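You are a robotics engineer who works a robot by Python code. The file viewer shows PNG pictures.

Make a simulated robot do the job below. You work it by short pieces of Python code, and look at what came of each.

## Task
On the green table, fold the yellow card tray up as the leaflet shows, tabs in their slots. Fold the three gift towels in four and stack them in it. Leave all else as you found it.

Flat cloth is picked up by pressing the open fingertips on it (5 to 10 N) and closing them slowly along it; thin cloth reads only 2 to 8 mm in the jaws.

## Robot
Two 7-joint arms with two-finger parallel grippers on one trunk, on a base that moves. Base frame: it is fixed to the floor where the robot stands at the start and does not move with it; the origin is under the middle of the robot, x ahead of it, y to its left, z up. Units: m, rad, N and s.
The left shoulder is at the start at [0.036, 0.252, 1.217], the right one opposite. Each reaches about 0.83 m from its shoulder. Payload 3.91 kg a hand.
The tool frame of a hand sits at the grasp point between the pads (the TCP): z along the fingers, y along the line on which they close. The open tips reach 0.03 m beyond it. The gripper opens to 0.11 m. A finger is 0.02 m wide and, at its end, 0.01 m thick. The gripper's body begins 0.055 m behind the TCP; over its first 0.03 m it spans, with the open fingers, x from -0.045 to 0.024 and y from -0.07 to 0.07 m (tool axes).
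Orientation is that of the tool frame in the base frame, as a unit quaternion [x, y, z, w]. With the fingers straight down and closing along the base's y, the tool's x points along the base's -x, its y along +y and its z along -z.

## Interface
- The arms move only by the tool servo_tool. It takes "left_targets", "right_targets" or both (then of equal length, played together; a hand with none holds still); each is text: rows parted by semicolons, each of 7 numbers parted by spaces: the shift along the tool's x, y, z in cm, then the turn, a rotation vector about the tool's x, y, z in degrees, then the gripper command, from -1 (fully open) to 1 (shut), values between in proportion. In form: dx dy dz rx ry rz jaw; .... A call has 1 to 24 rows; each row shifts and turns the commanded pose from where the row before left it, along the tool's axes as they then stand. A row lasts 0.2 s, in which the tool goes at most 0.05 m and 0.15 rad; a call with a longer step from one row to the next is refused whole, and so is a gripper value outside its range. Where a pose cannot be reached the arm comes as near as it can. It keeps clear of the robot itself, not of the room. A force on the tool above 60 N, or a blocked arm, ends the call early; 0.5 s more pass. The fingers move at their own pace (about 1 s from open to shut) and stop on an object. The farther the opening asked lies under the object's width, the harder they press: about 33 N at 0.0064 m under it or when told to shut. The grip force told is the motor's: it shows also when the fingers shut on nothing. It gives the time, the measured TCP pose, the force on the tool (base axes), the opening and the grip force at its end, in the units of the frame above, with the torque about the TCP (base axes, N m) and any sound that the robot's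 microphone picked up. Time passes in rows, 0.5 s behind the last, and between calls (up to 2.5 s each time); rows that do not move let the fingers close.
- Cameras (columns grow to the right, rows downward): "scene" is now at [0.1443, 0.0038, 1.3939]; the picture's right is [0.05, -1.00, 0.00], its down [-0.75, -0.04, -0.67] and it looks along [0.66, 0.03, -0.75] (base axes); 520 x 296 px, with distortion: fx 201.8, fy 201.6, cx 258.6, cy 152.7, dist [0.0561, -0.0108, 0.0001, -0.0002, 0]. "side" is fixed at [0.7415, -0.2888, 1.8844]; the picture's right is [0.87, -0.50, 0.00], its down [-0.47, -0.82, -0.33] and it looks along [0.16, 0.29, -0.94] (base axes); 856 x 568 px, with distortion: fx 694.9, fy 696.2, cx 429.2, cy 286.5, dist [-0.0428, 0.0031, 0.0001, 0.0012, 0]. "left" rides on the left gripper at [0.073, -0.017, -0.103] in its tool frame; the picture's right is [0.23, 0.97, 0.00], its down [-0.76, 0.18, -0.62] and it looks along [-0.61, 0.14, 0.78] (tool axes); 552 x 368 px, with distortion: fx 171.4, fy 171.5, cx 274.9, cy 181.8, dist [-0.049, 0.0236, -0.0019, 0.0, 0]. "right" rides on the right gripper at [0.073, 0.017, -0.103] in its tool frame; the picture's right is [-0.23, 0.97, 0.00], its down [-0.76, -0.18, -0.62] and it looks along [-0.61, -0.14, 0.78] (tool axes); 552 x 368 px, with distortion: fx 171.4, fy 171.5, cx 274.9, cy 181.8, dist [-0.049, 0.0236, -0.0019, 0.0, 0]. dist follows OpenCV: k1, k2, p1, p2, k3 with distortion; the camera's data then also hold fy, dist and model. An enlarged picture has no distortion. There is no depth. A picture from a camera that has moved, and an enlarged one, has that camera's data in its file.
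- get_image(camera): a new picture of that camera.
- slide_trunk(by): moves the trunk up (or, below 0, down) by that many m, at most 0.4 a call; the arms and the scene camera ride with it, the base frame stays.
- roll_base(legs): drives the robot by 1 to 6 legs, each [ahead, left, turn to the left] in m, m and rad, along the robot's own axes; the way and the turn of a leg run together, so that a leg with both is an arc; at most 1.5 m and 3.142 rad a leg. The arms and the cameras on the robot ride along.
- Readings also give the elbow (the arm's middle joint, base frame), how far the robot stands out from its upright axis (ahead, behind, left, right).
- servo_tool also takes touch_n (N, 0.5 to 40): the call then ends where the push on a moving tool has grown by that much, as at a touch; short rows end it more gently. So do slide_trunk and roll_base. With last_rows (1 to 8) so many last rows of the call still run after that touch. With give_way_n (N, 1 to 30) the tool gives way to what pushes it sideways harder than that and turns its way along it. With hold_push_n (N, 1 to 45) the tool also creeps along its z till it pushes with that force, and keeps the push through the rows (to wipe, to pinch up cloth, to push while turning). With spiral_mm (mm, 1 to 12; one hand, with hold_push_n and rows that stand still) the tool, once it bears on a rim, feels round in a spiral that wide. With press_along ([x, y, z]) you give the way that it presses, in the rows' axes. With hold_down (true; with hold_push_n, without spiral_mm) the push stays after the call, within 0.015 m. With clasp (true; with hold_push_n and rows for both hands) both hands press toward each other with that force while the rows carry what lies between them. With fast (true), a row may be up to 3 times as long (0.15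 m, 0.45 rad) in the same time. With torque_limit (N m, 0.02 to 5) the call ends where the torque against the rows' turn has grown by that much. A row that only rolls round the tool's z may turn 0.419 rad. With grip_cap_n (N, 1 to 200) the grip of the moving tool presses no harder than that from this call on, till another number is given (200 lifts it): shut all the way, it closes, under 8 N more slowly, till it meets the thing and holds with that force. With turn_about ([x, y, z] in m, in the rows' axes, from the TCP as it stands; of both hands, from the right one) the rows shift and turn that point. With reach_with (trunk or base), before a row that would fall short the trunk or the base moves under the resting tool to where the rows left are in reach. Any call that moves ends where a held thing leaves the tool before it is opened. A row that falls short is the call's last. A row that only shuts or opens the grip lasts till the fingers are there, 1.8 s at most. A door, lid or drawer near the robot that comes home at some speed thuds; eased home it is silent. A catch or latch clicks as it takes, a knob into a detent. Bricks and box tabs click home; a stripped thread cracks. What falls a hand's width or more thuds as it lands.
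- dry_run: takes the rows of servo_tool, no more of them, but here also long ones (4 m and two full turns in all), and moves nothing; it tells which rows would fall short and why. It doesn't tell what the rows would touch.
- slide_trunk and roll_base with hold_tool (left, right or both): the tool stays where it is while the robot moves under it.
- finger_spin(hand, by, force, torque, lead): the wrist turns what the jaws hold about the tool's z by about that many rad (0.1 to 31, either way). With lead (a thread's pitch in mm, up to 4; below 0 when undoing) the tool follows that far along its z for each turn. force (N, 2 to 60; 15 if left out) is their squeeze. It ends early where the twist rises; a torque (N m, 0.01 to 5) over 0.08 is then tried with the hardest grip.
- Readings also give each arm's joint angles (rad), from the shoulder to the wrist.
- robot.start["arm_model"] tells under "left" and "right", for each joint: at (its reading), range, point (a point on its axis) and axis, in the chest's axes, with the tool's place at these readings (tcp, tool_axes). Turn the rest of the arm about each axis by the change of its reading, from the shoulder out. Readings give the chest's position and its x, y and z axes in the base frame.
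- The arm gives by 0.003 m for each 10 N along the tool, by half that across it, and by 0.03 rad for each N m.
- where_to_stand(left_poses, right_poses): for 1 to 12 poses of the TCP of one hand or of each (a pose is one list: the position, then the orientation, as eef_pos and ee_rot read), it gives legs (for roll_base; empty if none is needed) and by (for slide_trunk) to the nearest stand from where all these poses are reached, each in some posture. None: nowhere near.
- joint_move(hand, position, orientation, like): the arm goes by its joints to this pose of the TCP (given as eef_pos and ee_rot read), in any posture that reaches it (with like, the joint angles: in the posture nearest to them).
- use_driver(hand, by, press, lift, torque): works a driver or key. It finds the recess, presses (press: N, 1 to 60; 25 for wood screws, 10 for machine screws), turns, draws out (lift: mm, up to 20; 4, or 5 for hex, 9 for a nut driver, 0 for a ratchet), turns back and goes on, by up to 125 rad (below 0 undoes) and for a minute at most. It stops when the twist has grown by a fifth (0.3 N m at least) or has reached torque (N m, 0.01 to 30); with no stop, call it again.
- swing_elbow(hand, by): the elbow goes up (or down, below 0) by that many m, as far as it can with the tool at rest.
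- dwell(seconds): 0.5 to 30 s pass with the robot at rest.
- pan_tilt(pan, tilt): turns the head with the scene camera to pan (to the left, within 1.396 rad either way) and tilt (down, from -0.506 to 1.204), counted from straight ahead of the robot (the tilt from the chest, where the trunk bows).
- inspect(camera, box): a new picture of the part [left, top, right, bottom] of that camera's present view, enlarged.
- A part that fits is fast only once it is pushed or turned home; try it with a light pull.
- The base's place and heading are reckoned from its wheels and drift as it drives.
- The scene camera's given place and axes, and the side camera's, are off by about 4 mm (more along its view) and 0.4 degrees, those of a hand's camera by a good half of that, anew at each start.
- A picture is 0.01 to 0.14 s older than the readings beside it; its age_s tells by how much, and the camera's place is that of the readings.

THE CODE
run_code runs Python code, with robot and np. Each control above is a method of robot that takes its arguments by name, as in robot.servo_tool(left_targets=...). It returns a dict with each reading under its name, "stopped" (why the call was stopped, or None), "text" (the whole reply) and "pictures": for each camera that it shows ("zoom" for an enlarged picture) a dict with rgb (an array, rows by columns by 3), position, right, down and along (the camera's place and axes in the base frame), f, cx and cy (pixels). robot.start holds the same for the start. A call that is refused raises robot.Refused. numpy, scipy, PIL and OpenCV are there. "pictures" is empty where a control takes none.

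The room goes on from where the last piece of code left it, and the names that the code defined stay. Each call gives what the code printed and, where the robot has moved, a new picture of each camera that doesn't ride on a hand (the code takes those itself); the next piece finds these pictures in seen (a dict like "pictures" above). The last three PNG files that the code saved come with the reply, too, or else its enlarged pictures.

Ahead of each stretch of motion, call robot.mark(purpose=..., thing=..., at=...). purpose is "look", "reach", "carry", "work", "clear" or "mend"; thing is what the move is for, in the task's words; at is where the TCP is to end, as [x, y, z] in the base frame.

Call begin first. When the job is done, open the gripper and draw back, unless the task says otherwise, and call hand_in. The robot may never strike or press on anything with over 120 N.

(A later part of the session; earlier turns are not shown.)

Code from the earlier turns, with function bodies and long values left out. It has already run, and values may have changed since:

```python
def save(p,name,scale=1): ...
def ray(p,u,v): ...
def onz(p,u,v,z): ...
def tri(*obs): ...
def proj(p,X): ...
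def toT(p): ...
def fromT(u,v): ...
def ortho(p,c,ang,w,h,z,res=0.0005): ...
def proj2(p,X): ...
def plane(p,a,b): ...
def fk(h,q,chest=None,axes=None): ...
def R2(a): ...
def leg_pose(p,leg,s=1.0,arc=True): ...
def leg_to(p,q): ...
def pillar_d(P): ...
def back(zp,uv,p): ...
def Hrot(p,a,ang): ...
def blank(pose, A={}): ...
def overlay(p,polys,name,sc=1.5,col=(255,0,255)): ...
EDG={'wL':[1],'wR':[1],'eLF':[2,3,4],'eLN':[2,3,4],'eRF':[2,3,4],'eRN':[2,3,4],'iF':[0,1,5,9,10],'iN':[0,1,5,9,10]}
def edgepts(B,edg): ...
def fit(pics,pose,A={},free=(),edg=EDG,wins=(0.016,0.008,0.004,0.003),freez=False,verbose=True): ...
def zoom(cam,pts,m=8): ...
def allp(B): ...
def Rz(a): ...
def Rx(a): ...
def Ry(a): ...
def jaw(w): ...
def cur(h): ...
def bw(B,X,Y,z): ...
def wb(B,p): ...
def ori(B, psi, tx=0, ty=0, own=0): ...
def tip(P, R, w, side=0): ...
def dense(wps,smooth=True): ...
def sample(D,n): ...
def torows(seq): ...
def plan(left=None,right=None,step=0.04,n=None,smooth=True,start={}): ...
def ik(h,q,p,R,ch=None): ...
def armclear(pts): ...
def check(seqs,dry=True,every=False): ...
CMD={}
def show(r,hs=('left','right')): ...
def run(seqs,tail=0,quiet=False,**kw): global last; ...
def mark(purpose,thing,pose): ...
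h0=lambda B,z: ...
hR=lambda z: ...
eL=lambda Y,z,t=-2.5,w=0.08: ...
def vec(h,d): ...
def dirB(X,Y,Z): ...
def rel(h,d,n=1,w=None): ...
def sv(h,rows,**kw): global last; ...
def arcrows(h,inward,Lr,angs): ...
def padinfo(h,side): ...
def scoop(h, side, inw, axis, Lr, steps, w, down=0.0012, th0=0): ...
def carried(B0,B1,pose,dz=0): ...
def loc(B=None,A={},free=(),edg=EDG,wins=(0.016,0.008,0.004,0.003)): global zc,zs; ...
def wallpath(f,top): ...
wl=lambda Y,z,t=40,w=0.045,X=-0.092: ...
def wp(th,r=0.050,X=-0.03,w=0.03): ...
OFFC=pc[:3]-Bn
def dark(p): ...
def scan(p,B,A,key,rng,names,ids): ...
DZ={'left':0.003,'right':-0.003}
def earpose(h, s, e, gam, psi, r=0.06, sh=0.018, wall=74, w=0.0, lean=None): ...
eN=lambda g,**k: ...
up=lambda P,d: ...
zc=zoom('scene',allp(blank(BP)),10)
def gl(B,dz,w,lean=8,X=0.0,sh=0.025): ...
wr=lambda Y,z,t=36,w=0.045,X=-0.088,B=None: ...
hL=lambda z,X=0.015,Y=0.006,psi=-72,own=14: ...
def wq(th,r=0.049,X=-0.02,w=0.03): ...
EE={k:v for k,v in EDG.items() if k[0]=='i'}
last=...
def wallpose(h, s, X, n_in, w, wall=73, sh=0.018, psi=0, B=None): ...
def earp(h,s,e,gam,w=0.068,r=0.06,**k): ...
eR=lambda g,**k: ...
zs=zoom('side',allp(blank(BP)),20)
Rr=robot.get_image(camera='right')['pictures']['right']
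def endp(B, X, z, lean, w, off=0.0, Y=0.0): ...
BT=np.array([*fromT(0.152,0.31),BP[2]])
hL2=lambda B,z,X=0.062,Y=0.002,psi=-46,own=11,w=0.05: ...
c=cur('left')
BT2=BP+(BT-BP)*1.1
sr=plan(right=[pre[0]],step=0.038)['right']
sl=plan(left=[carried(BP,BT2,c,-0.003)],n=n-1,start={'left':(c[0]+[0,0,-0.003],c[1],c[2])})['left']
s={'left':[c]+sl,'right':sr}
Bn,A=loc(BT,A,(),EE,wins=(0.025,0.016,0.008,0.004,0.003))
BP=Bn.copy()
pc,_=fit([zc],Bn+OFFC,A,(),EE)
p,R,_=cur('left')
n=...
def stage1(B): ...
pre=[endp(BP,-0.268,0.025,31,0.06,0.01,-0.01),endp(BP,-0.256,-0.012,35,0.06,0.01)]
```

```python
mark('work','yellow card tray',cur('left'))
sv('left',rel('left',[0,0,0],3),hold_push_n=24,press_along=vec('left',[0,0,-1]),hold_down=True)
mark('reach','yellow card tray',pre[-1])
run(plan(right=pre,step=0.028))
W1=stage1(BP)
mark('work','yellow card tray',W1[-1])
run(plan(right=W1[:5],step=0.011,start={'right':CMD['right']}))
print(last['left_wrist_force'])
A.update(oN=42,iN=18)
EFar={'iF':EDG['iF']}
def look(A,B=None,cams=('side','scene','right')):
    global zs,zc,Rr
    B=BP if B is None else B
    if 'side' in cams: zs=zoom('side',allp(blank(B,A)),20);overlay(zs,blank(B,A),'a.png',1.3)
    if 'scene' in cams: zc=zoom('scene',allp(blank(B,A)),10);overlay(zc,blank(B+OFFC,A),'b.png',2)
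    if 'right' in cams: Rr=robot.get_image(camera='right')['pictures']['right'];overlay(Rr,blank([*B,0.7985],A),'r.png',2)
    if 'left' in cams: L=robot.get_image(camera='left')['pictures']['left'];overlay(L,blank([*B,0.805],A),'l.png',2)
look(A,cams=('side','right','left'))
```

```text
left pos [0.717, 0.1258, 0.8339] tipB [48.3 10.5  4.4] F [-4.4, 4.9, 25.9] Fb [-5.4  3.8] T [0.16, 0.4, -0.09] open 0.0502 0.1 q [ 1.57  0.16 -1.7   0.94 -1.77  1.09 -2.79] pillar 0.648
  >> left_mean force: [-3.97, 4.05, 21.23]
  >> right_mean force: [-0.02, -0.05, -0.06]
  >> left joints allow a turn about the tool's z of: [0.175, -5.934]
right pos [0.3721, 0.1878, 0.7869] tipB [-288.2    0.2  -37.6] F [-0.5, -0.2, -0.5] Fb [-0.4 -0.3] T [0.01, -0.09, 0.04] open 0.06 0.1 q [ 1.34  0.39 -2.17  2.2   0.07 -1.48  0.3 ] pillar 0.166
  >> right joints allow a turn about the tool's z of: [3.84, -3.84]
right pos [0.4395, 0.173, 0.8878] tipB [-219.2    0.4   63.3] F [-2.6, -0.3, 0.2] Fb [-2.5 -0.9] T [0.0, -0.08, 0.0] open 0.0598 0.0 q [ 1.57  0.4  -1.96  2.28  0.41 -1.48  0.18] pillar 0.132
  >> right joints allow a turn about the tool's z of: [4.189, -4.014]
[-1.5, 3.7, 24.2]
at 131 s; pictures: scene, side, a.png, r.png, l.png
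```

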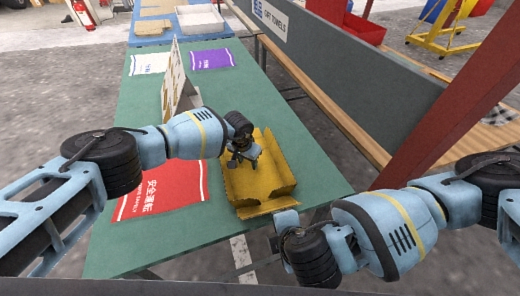

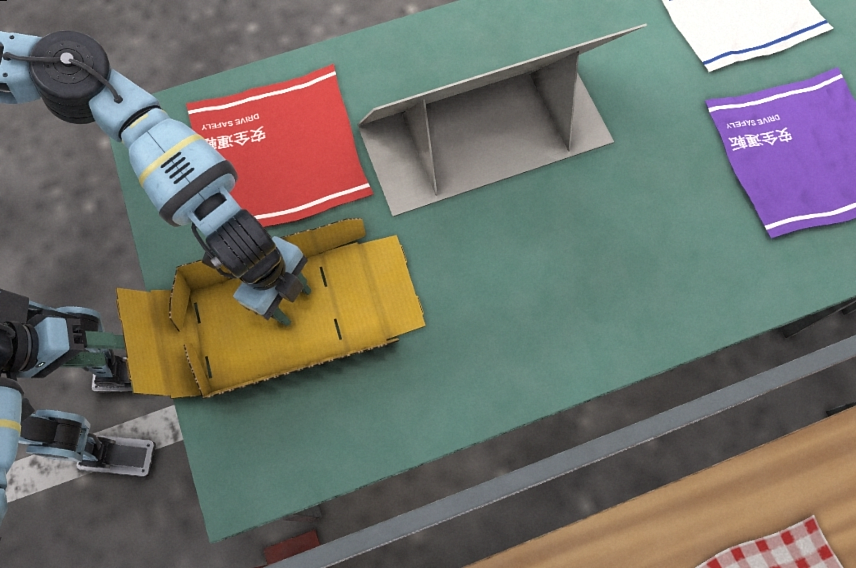

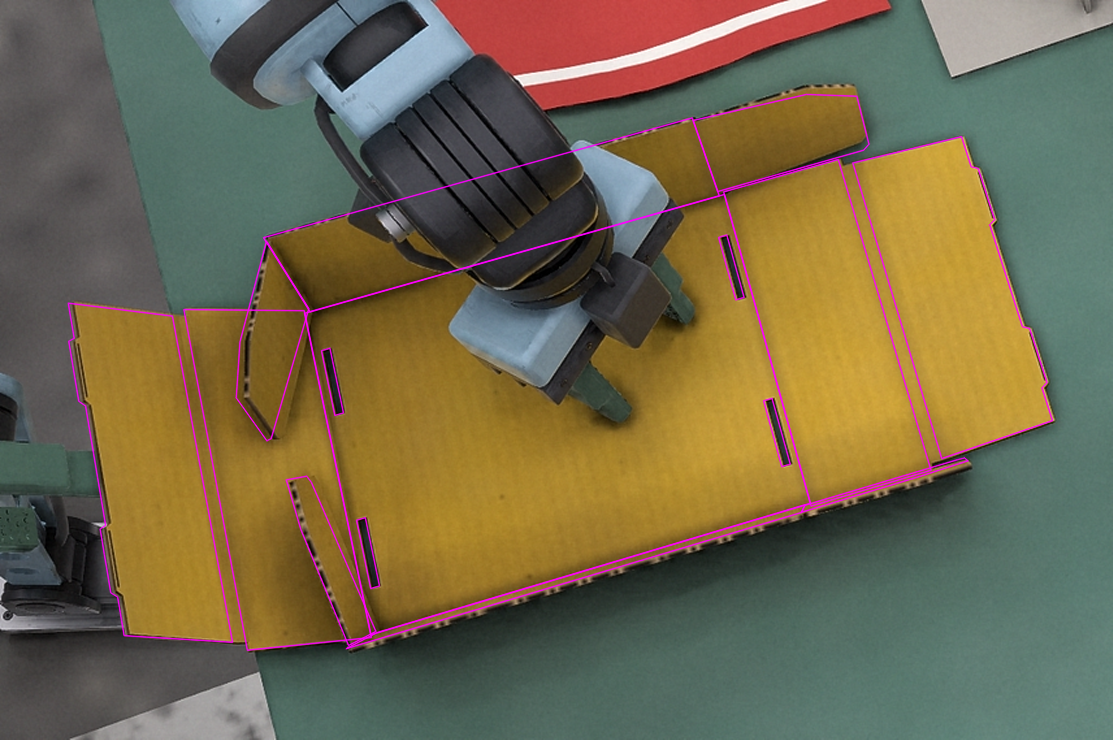

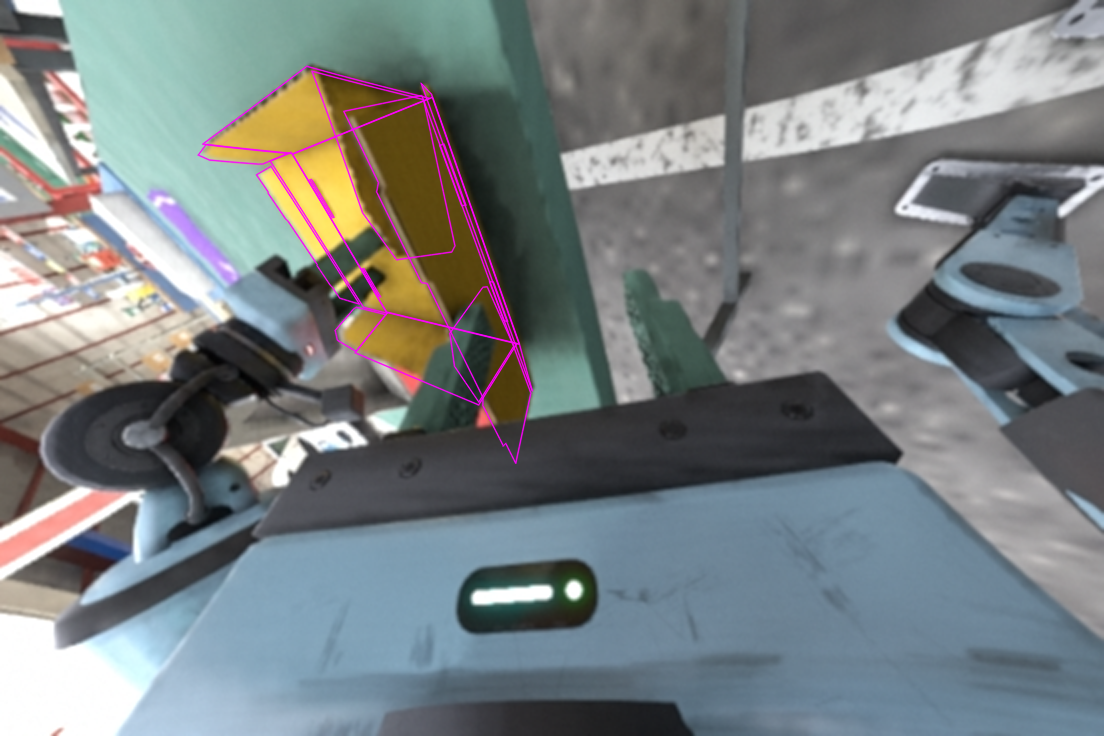

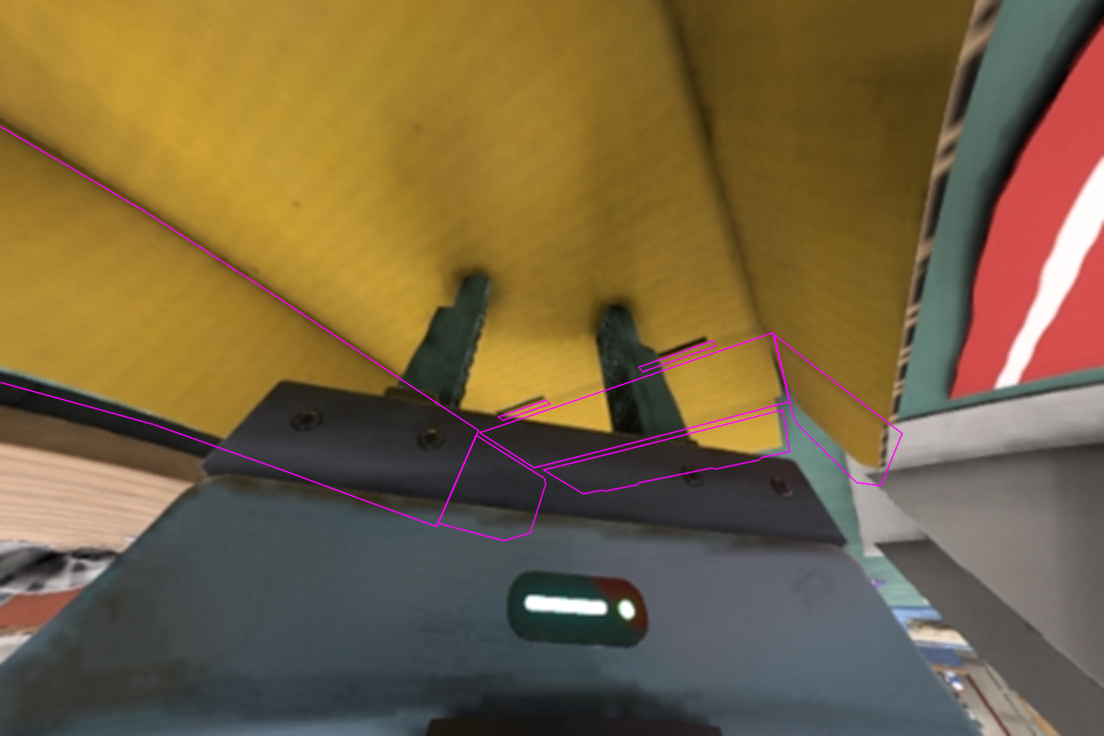

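```python
def innerC(lam,r=0.048,o=90):
    a=np.radians(o);m=np.radians((o+lam)/2);l=np.radians(lam)
    P=np.array([-0.1135,0.0015])+0.0635*np.array([-np.cos(a),np.sin(a)])+0.007*np.array([-np.cos(m),np.sin(m)])
    return P+r*np.array([-np.cos(l),np.sin(l)])+0.003*np.array([-np.sin(l),-np.cos(l)])
W=W1[5:7]+[endp(BP,*innerC(105,0.046,86),35,0.06,0.009),endp(BP,*innerC(122,0.046),35,0.06,0.009),endp(BP,*innerC(138,0.046),35,0.062,0.008)]
s=plan(right=W,step=0.010);check(s)
mark('work','yellow card tray',W[-1])
run(s,tail=2)
A.update(oN=88,iN=48,eLN=90,eRN=90);look(A)
```

```text
right rows 12 ikerr 0.0002 pillar 0.123 q [ 1.65  0.34 -1.85  1.96  0.61 -1.26 -0.02] elbow [-0.17  0.03] 1.14 ext 0.406
every row is in reach
right pos [0.5455, 0.1488, 0.9044] tipB [-110.4   -0.2   80. ] F [-1.8, -0.7, 3.5] Fb [-1.6 -1.1] T [-0.09, -0.3, -0.04] open 0.0632 0.7 q [ 1.65  0.34 -1.85  1.97  0.6  -1.27 -0.02] pillar 0.122
  >> left_mean force: [-1.82, 3.44, 24.04]
  >> right_mean force: [-1.64, -0.82, 3.59]
  >> right joints allow a turn about the tool's z of: [4.189, -3.665]
at 134 s; pictures: scene, side, a.png, b.png, r.png
```

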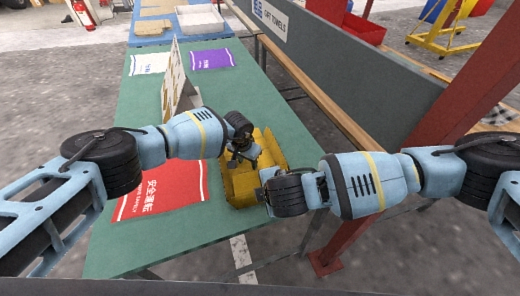

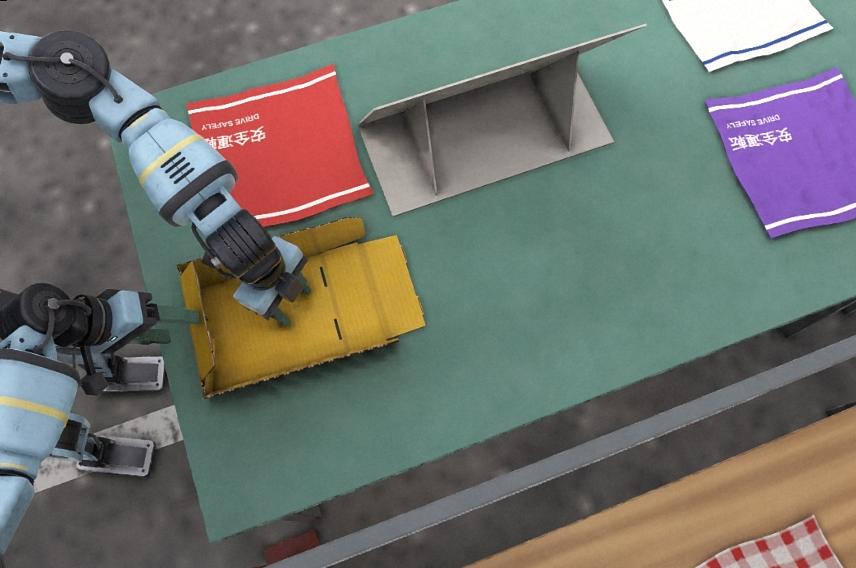

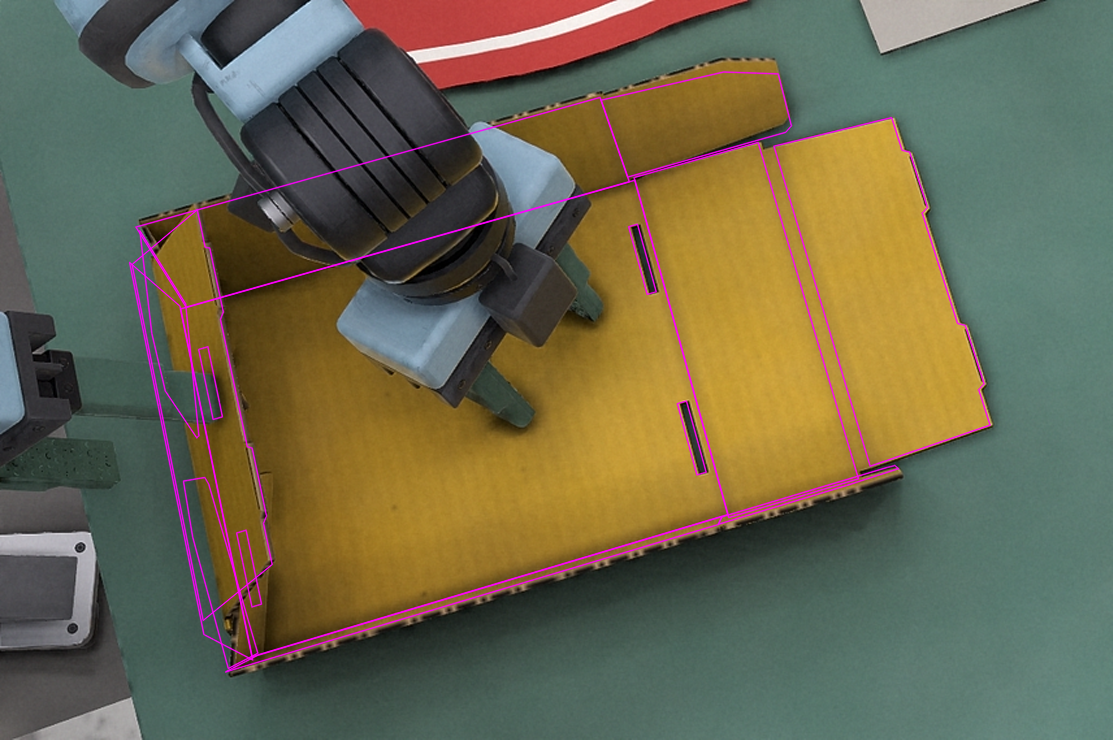

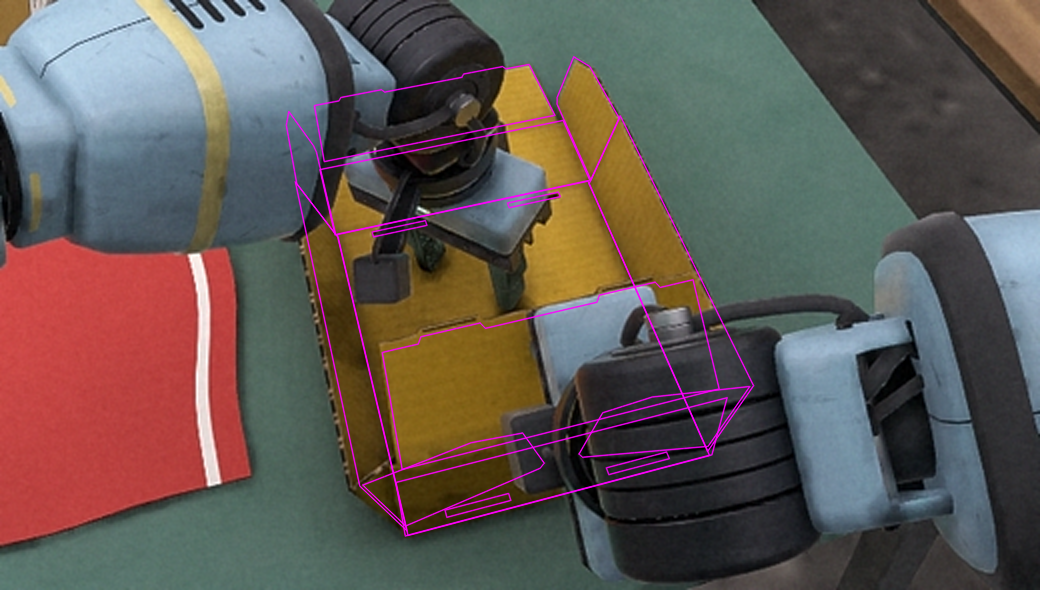

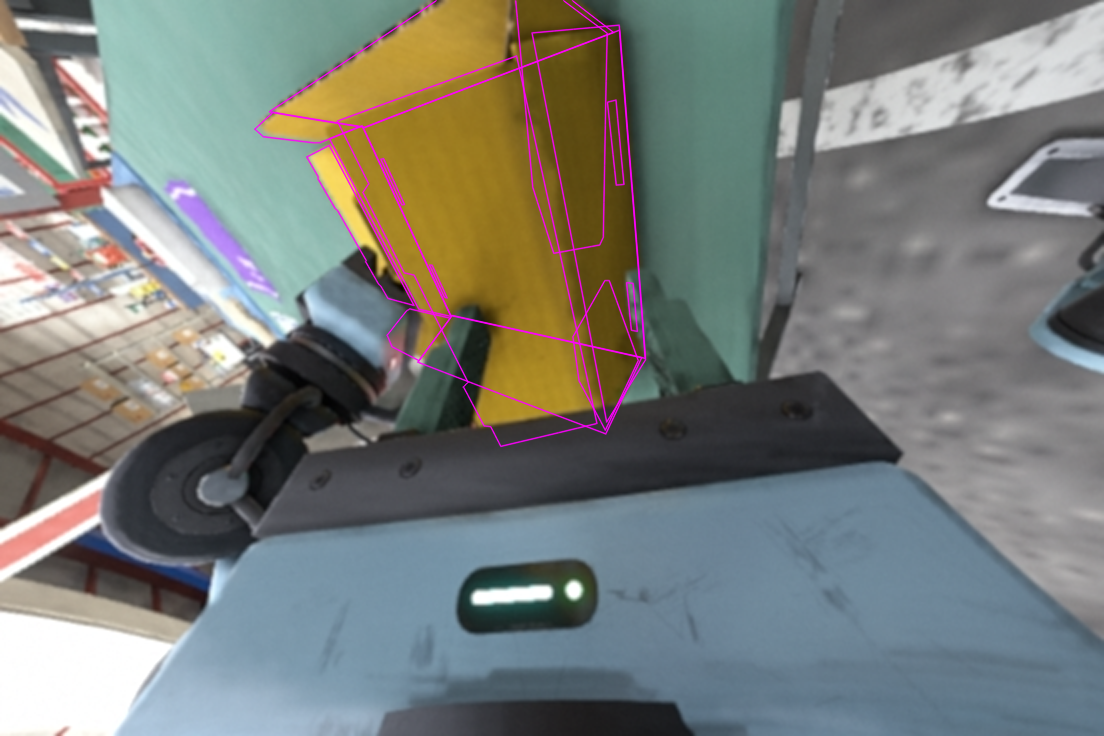

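```python
A.update(oN=99,iN=30,eLN=108,eRN=112,wL=68,wR=69)
box=[[-.14,-.12,0],[-.14,.12,.12],[-.04,.12,0],[-.04,-.12,.12],[-.14,.12,0],[-.04,-.12,0]]
zz=zoom('side',[bw(BP,*b) for b in box]);overlay(zz,blank(BP,A),'a.png',1.6);save(zz,'b.png',1.6)
zz=zoom('scene',[bw(BP,*b) for b in box]);save(zz,'c.png',2.5)
```

```text
at 134 s; pictures: a.png, b.png, c.png
```

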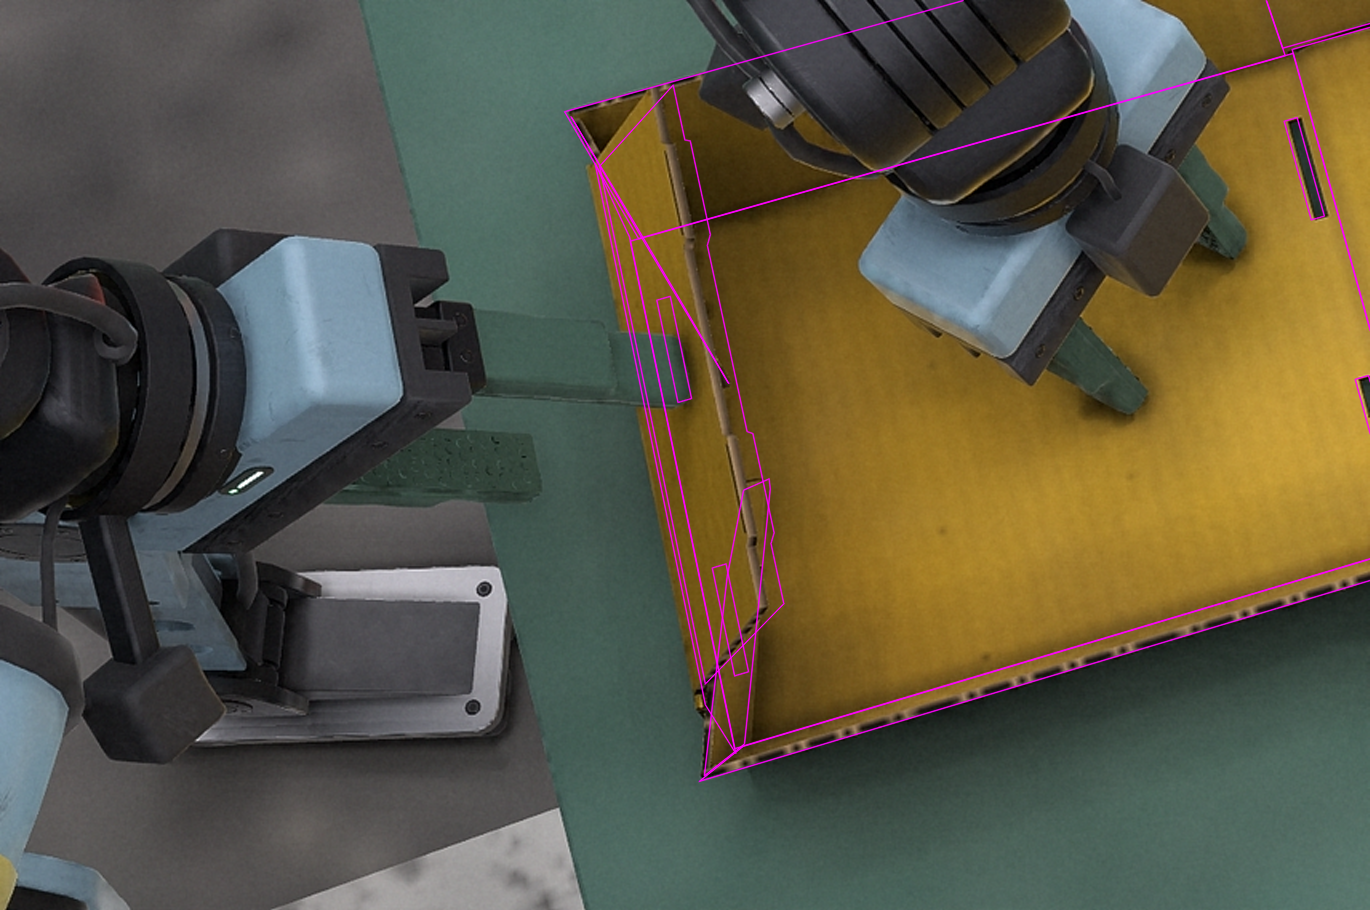

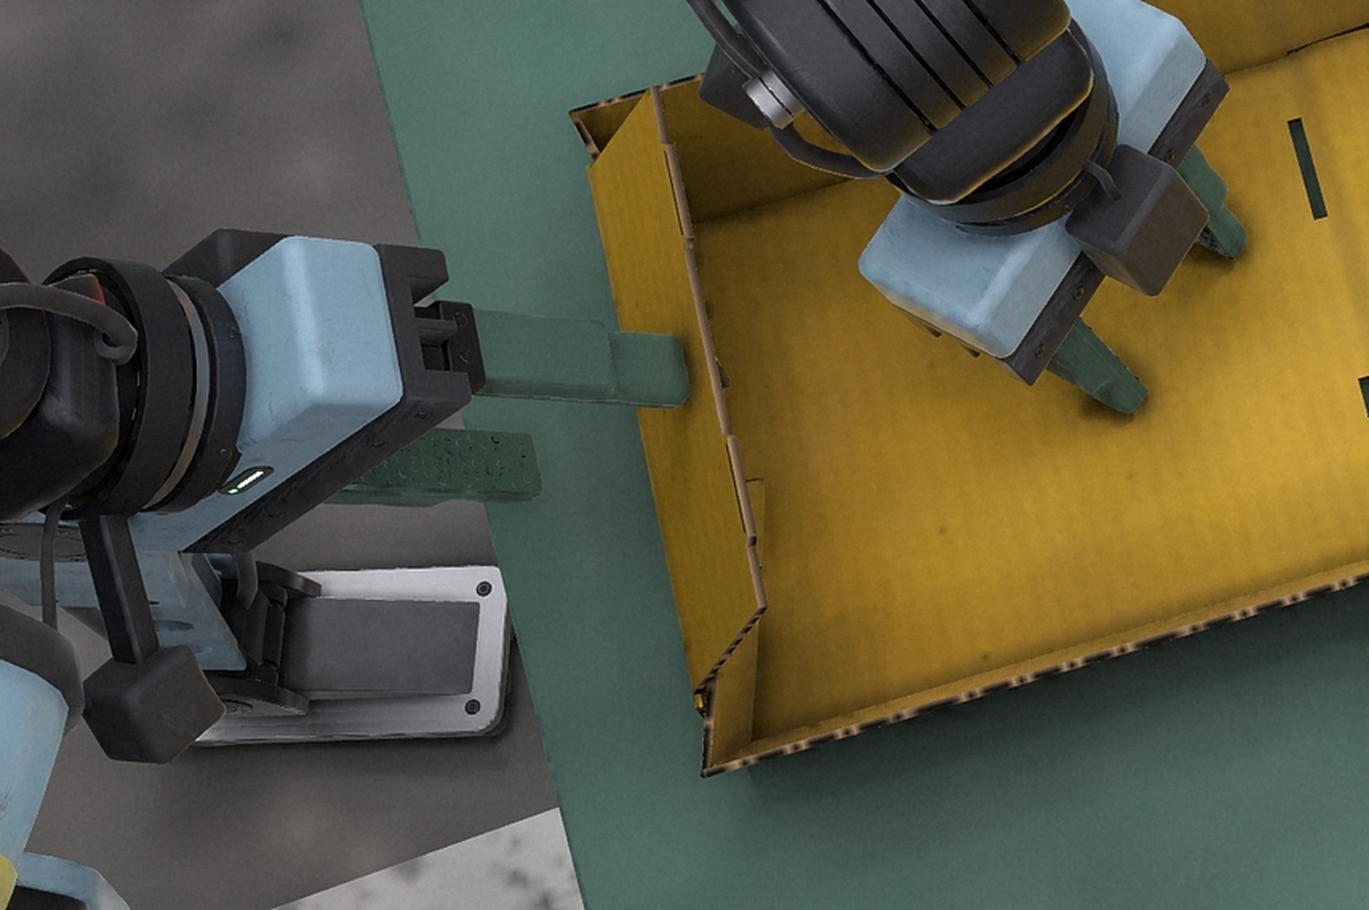

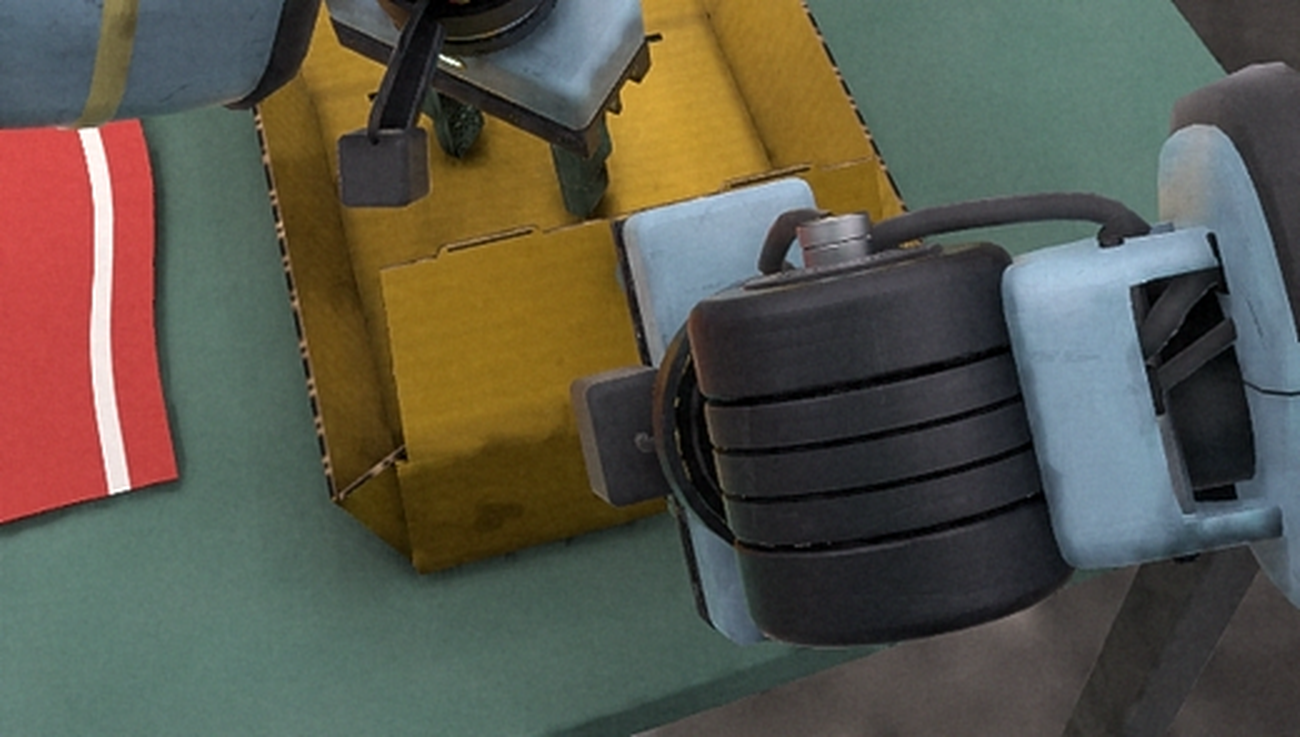

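```python
def rollp(B,lam,lean,r=0.045,off=0.0,gap=0.0,wmax=0.066):
    C=innerC(lam,r);w=min(wmax,(C[0]+0.1175+gap)/np.cos(np.radians(lean)));return endp(B,C[0],C[1],lean,w,off)
W=[rollp(BP,150,34,off=0.003),rollp(BP,165,31,gap=0.003),rollp(BP,182,27,gap=0.002)]
print([round(w[2],4) for w in W])
s=plan(right=W,step=0.005);check(s)
mark('work','yellow card tray',W[-1])
run(s,touch_n=9)
A.update(oN=92,iN=88,eLN=110,eRN=112,wL=76,wR=76)
def corner(A):
    zz=zoom('side',[bw(BP,*b) for b in box]);overlay(zz,blank(BP,A),'a.png',1.4);save(zz,'b.png',1.4)
    zz=zoom('scene',[bw(BP,*b) for b in box]);save(zz,'c.png',2.2)
corner(A)
```

```text
[np.float64(0.0542), np.float64(0.0629), np.float64(0.063)]
right rows 11 ikerr 0.0001 pillar 0.124 q [ 1.65  0.28 -1.83  1.78  0.81 -1.19 -0.17] elbow [-0.16  0.05] 1.14 ext 0.450
every row is in reach
right pos [0.5676, 0.1445, 0.8865] tipB [-91.    0.3  60.1] F [-0.9, 0.2, 3.7] Fb [-0.9  0. ] T [-0.07, -0.2, -0.02] open 0.0626 0.9 q [ 1.65  0.29 -1.83  1.8   0.78 -1.2  -0.16] pillar 0.125
  >> right joints allow a turn about the tool's z of: [4.189, -3.491]
  >> stopped in row 11 (right hand): the force on the tool changed by as much as was asked; the commanded pose now lies on the row's line, as far along as the tool got
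at 136 s; pictures: scene, side, a.png, b.png, c.png
```

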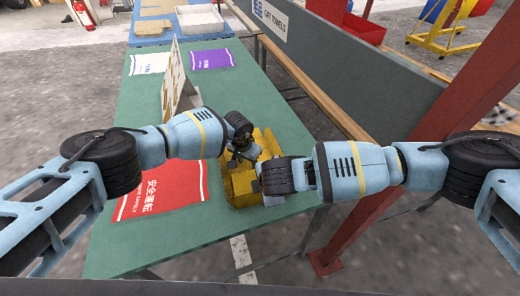

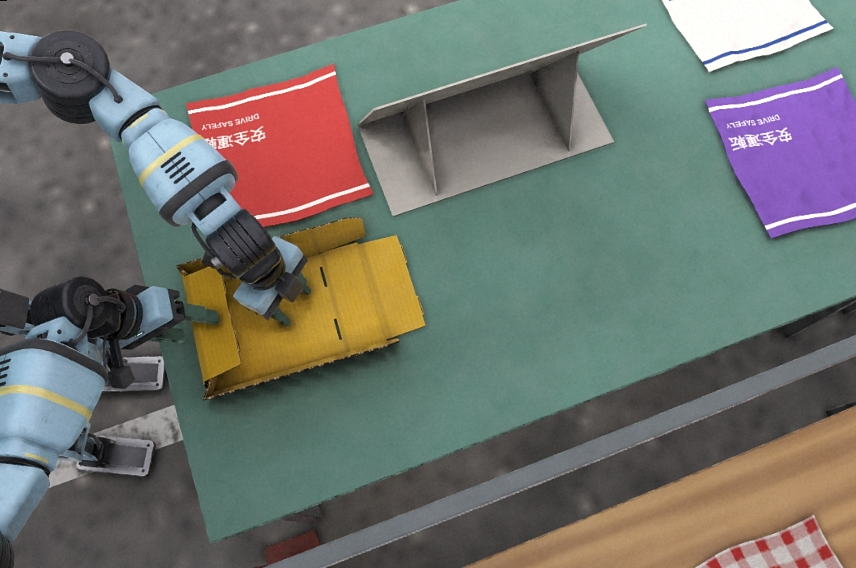

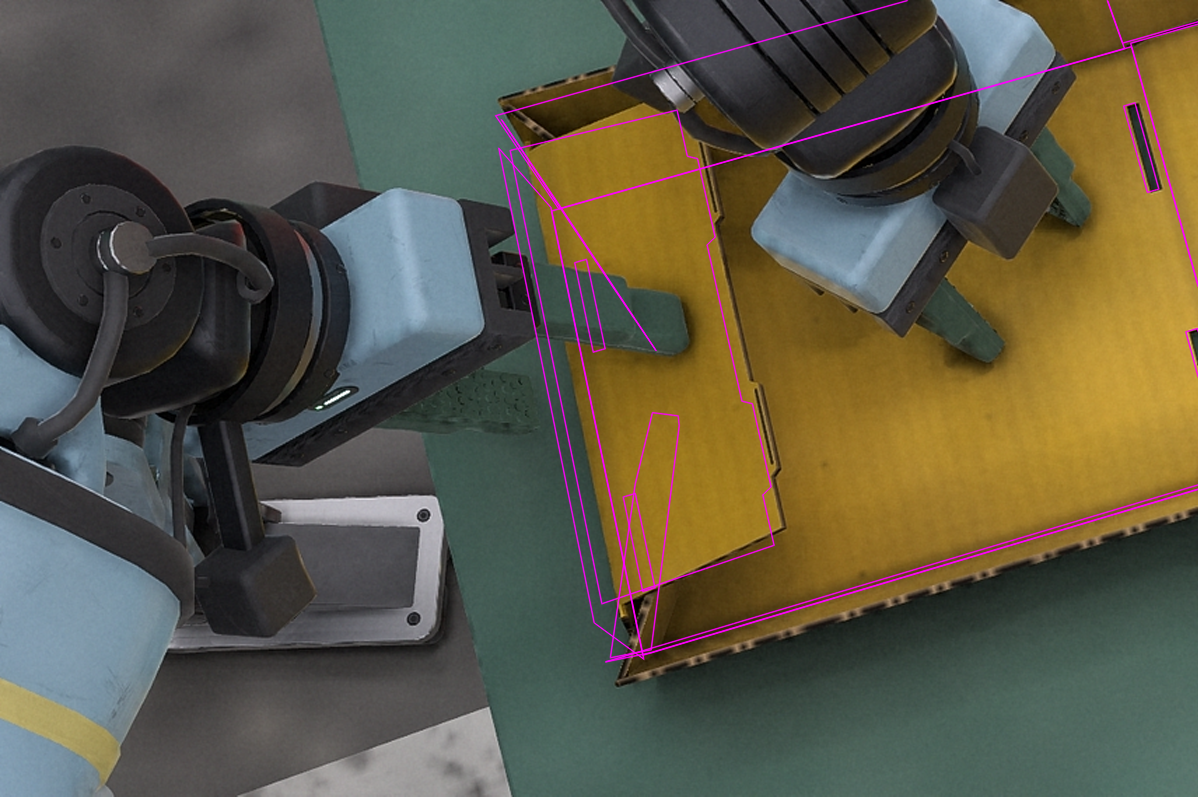

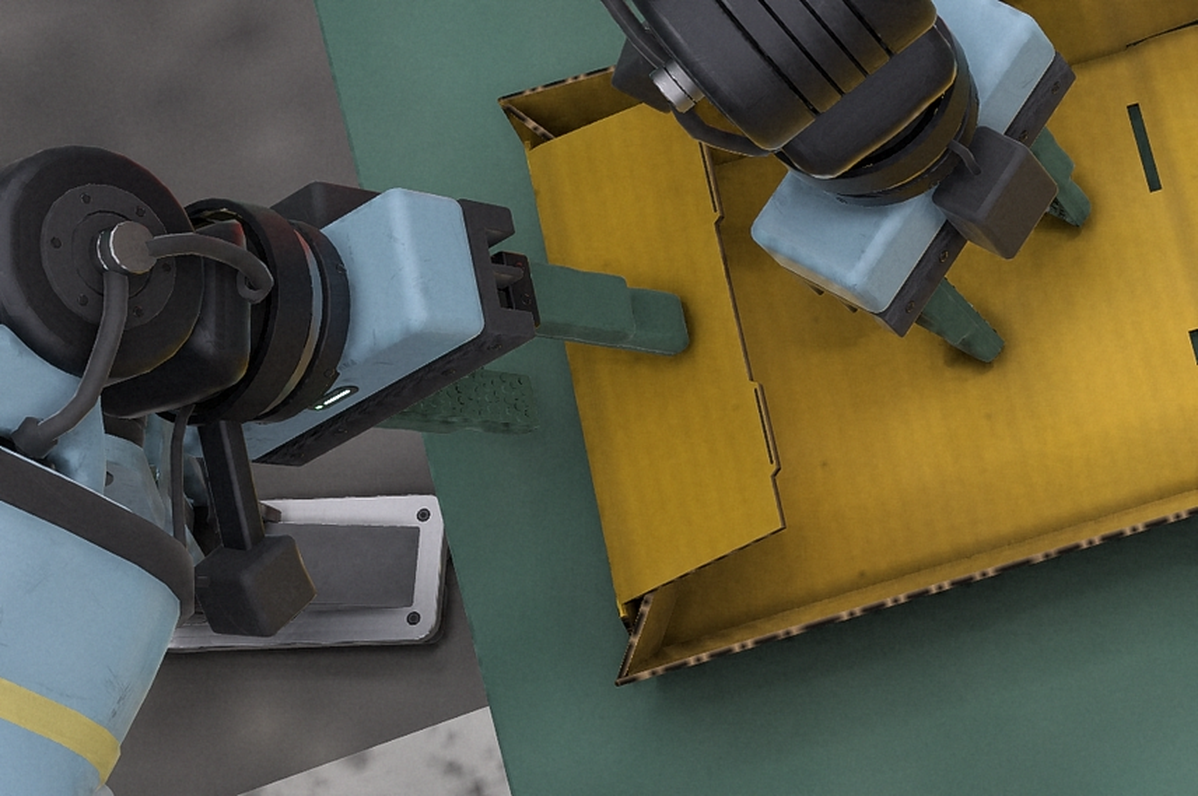

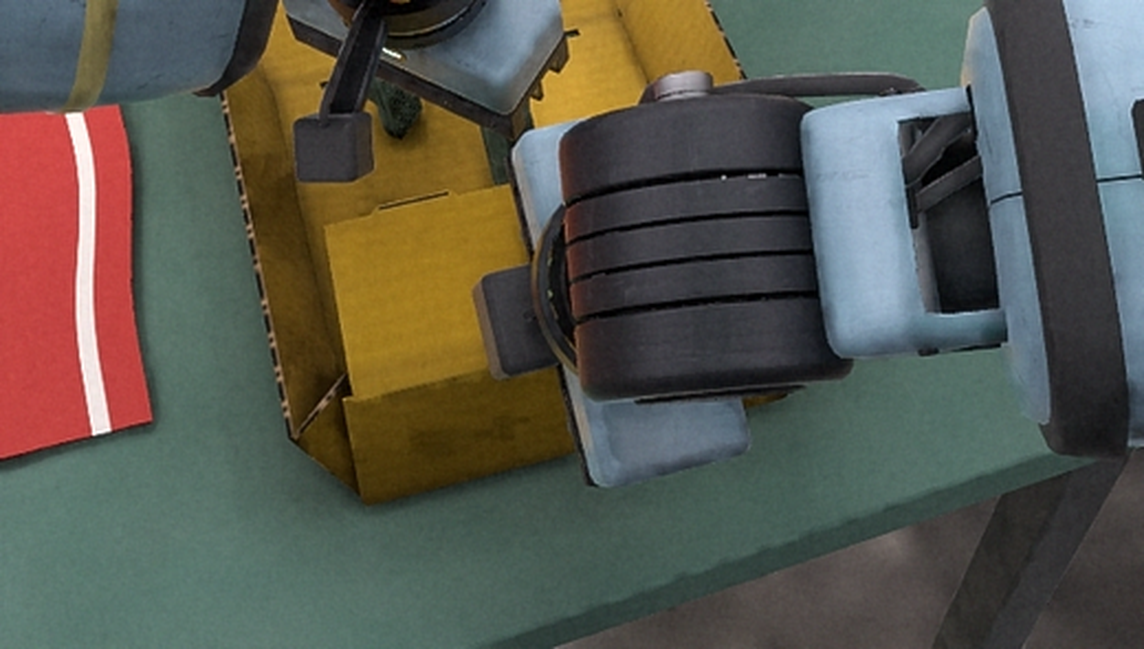

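```python
padinfo('right',-1)
P=endp(BP,-0.071,0.0775,27,0.054)
mark('mend','yellow card tray',P)
run(plan(right=[P],n=4),tail=1)
sv('right',rel('right',[0,0,0],4),hold_push_n=6,press_along=vec('right',[0,0,-1]),hold_down=True);padinfo('right',-1)
A.update(oN=94,iN=66,eLN=106,eRN=108,wL=68,wR=64);corner(A)
```

```text
pad [-63.5   0.4  75.1] finger dir deg X,Y [28.51 -0.11]
right pos [0.564, 0.1456, 0.8893] tipB [-95.7   0.7  62.4] F [-0.2, 0.3, 4.4] Fb [-0.3  0.2] T [-0.05, -0.24, 0.05] open 0.0538 0.8 q [ 1.65  0.29 -1.81  1.8   0.83 -1.21 -0.18] pillar 0.124
  >> right joints allow a turn about the tool's z of: [4.189, -3.316]
right pos [0.564, 0.1456, 0.8888] tipB [-95.6   0.7  62. ] F [0.6, -0.5, 5.5] Fb [ 0.7 -0.4] T [-0.09, -0.27, -0.01] open 0.054 1.5 q [ 1.65  0.29 -1.82  1.8   0.83 -1.21 -0.18] pillar 0.124
  >> left_mean force: [-1.93, 3.15, 23.54]
  >> right_mean force: [0.13, 0.04, 5.43]
  >> right joints allow a turn about the tool's z of: [4.189, -3.316]
pad [-71.5   0.6  74. ] finger dir deg X,Y [26.55  0.15]
at 139 s; pictures: scene, side, a.png, b.png, c.png
```

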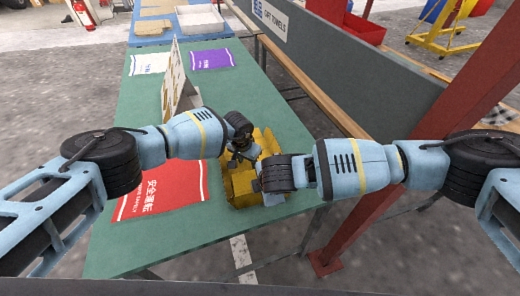

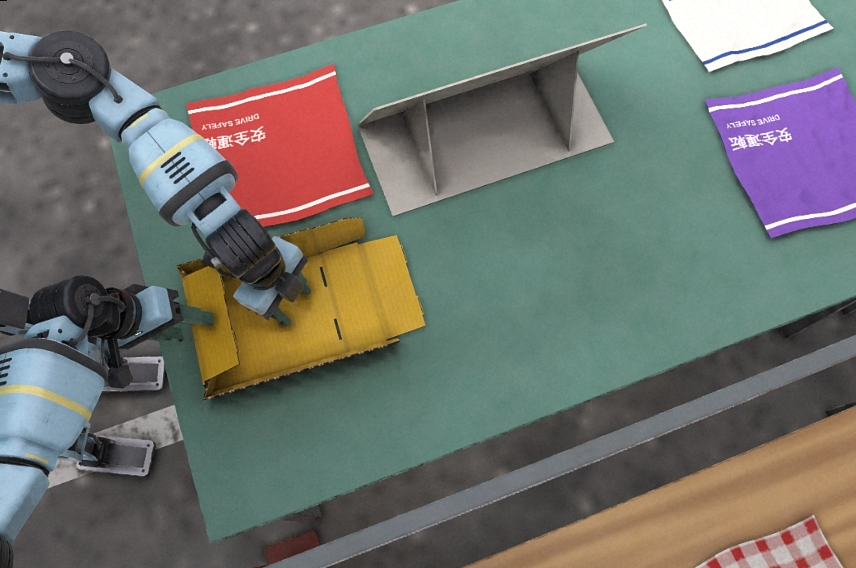

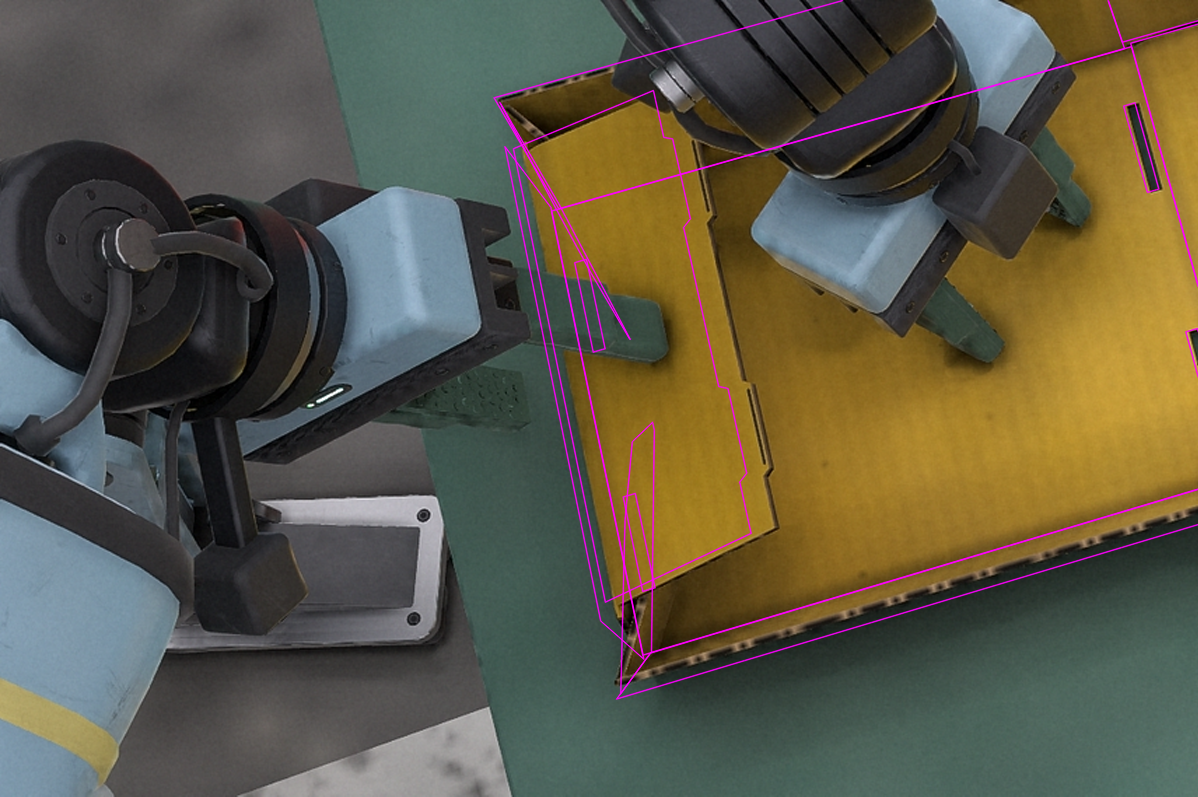

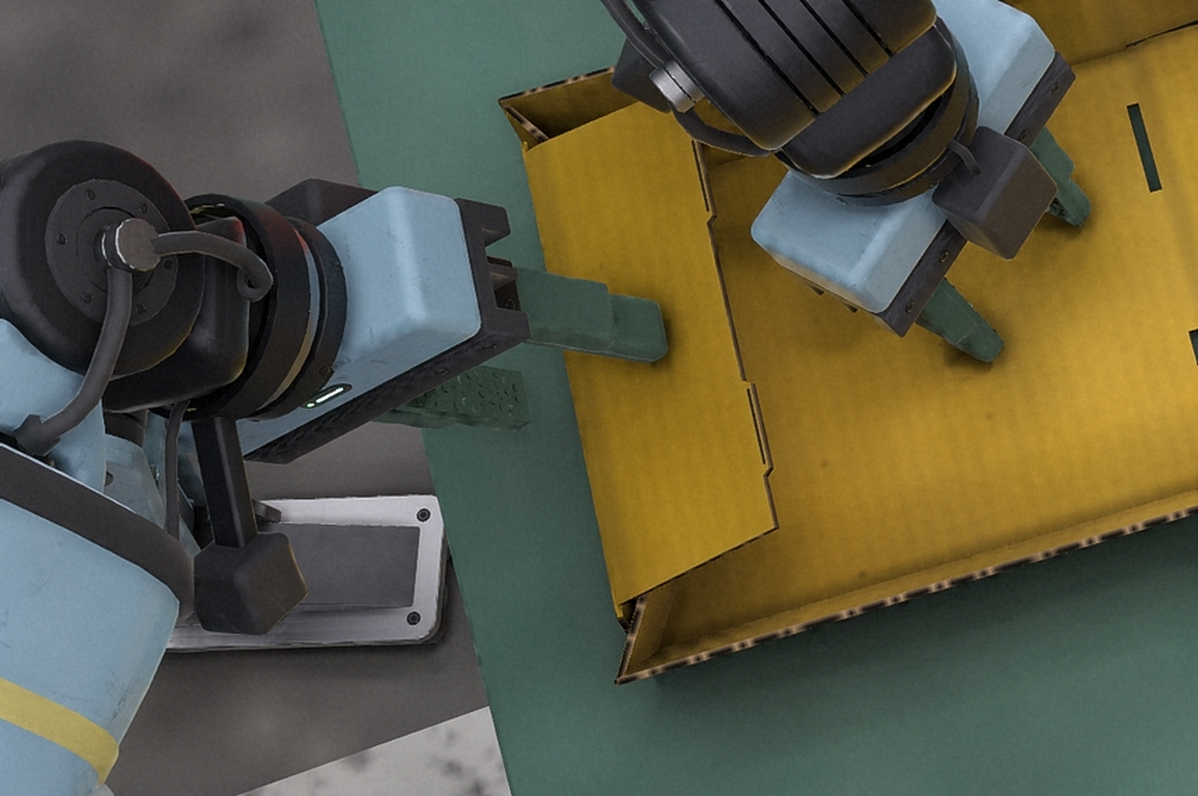

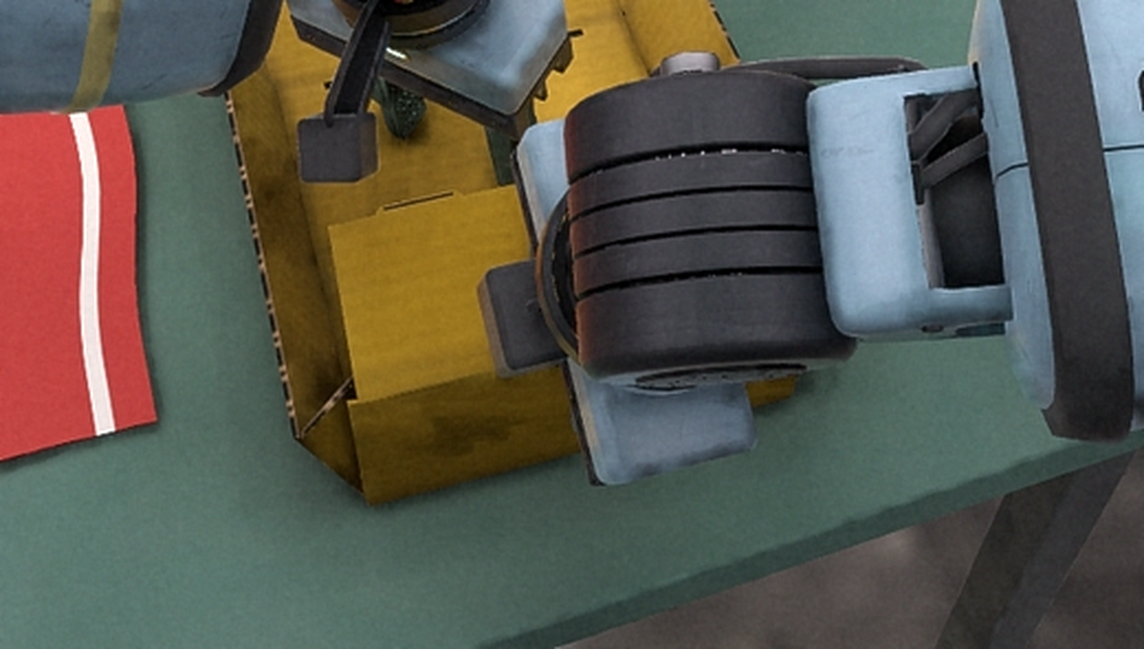

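```python
def pullR(Y,z,w=0.06,X=0.025,lean=18,psi=12): return tip(bw(BP,X,Y,z+DZ['left']),ori(BP,psi,tx=-lean),w,-1)
c=cur('left')
Lw=[(c[0]+dirB(0.002,0,0.03),c[1],0.05),tip(bw(BP,0.045,-0.04,0.075),ori(BP,-12,tx=-15),0.06),pullR(-0.125,0.082),pullR(-0.133,0.047)]
s=plan(left=Lw,step=0.035);check(s)
check(plan(left=Lw+[pullR(-0.098,0.047)]))
p,R,_=Lw[-1]
for n,v in {'tip+':(0,.035,.03),'c2':(.024,-.07,-.055),'c3':(.024,.07,-.055),'cam':(.088,-.017,-.1),'wrist':(0,0,-.19)}.items(): print(n,(wb(BP,p+R@np.array(v))*1000).round(0))
p,R,_=cur('right')
for n,v in {'c2':(.024,-.07,-.055),'c3':(.024,-.07,-.10),'cam':(.088,.0,-.1),'wrist':(0,0,-.19)}.items(): print('R',n,(wb(BP,p+R@np.array(v))*1000).round(0))
```

```text
left rows 13 ikerr 0.0000 pillar 0.360 q [ 1.56 -0.14 -1.53  0.53 -1.61  1.1  -1.99] elbow [0.02 0.51] 1.12 ext 0.634
every row is in reach
left rows 12 ikerr 0.0000 pillar 0.360 q [ 1.56  0.04 -1.56  0.81 -1.64  1.09 -1.87] elbow [0.05 0.56] 1.12 ext 0.612
every row is in reach
tip+ [ 11. -73.  30.]
c2 [  10. -149.  144.]
c3 [-19. -18. 102.]
cam [-64. -98. 175.]
wrist [ 19. -37. 250.]
R c2 [-71. -24. 169.]
R c3 [-91. -24. 209.]
R cam [-154.  -88.  178.]
R wrist [-194.    0.  259.]
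at 139 s; pictures: scene, side
```

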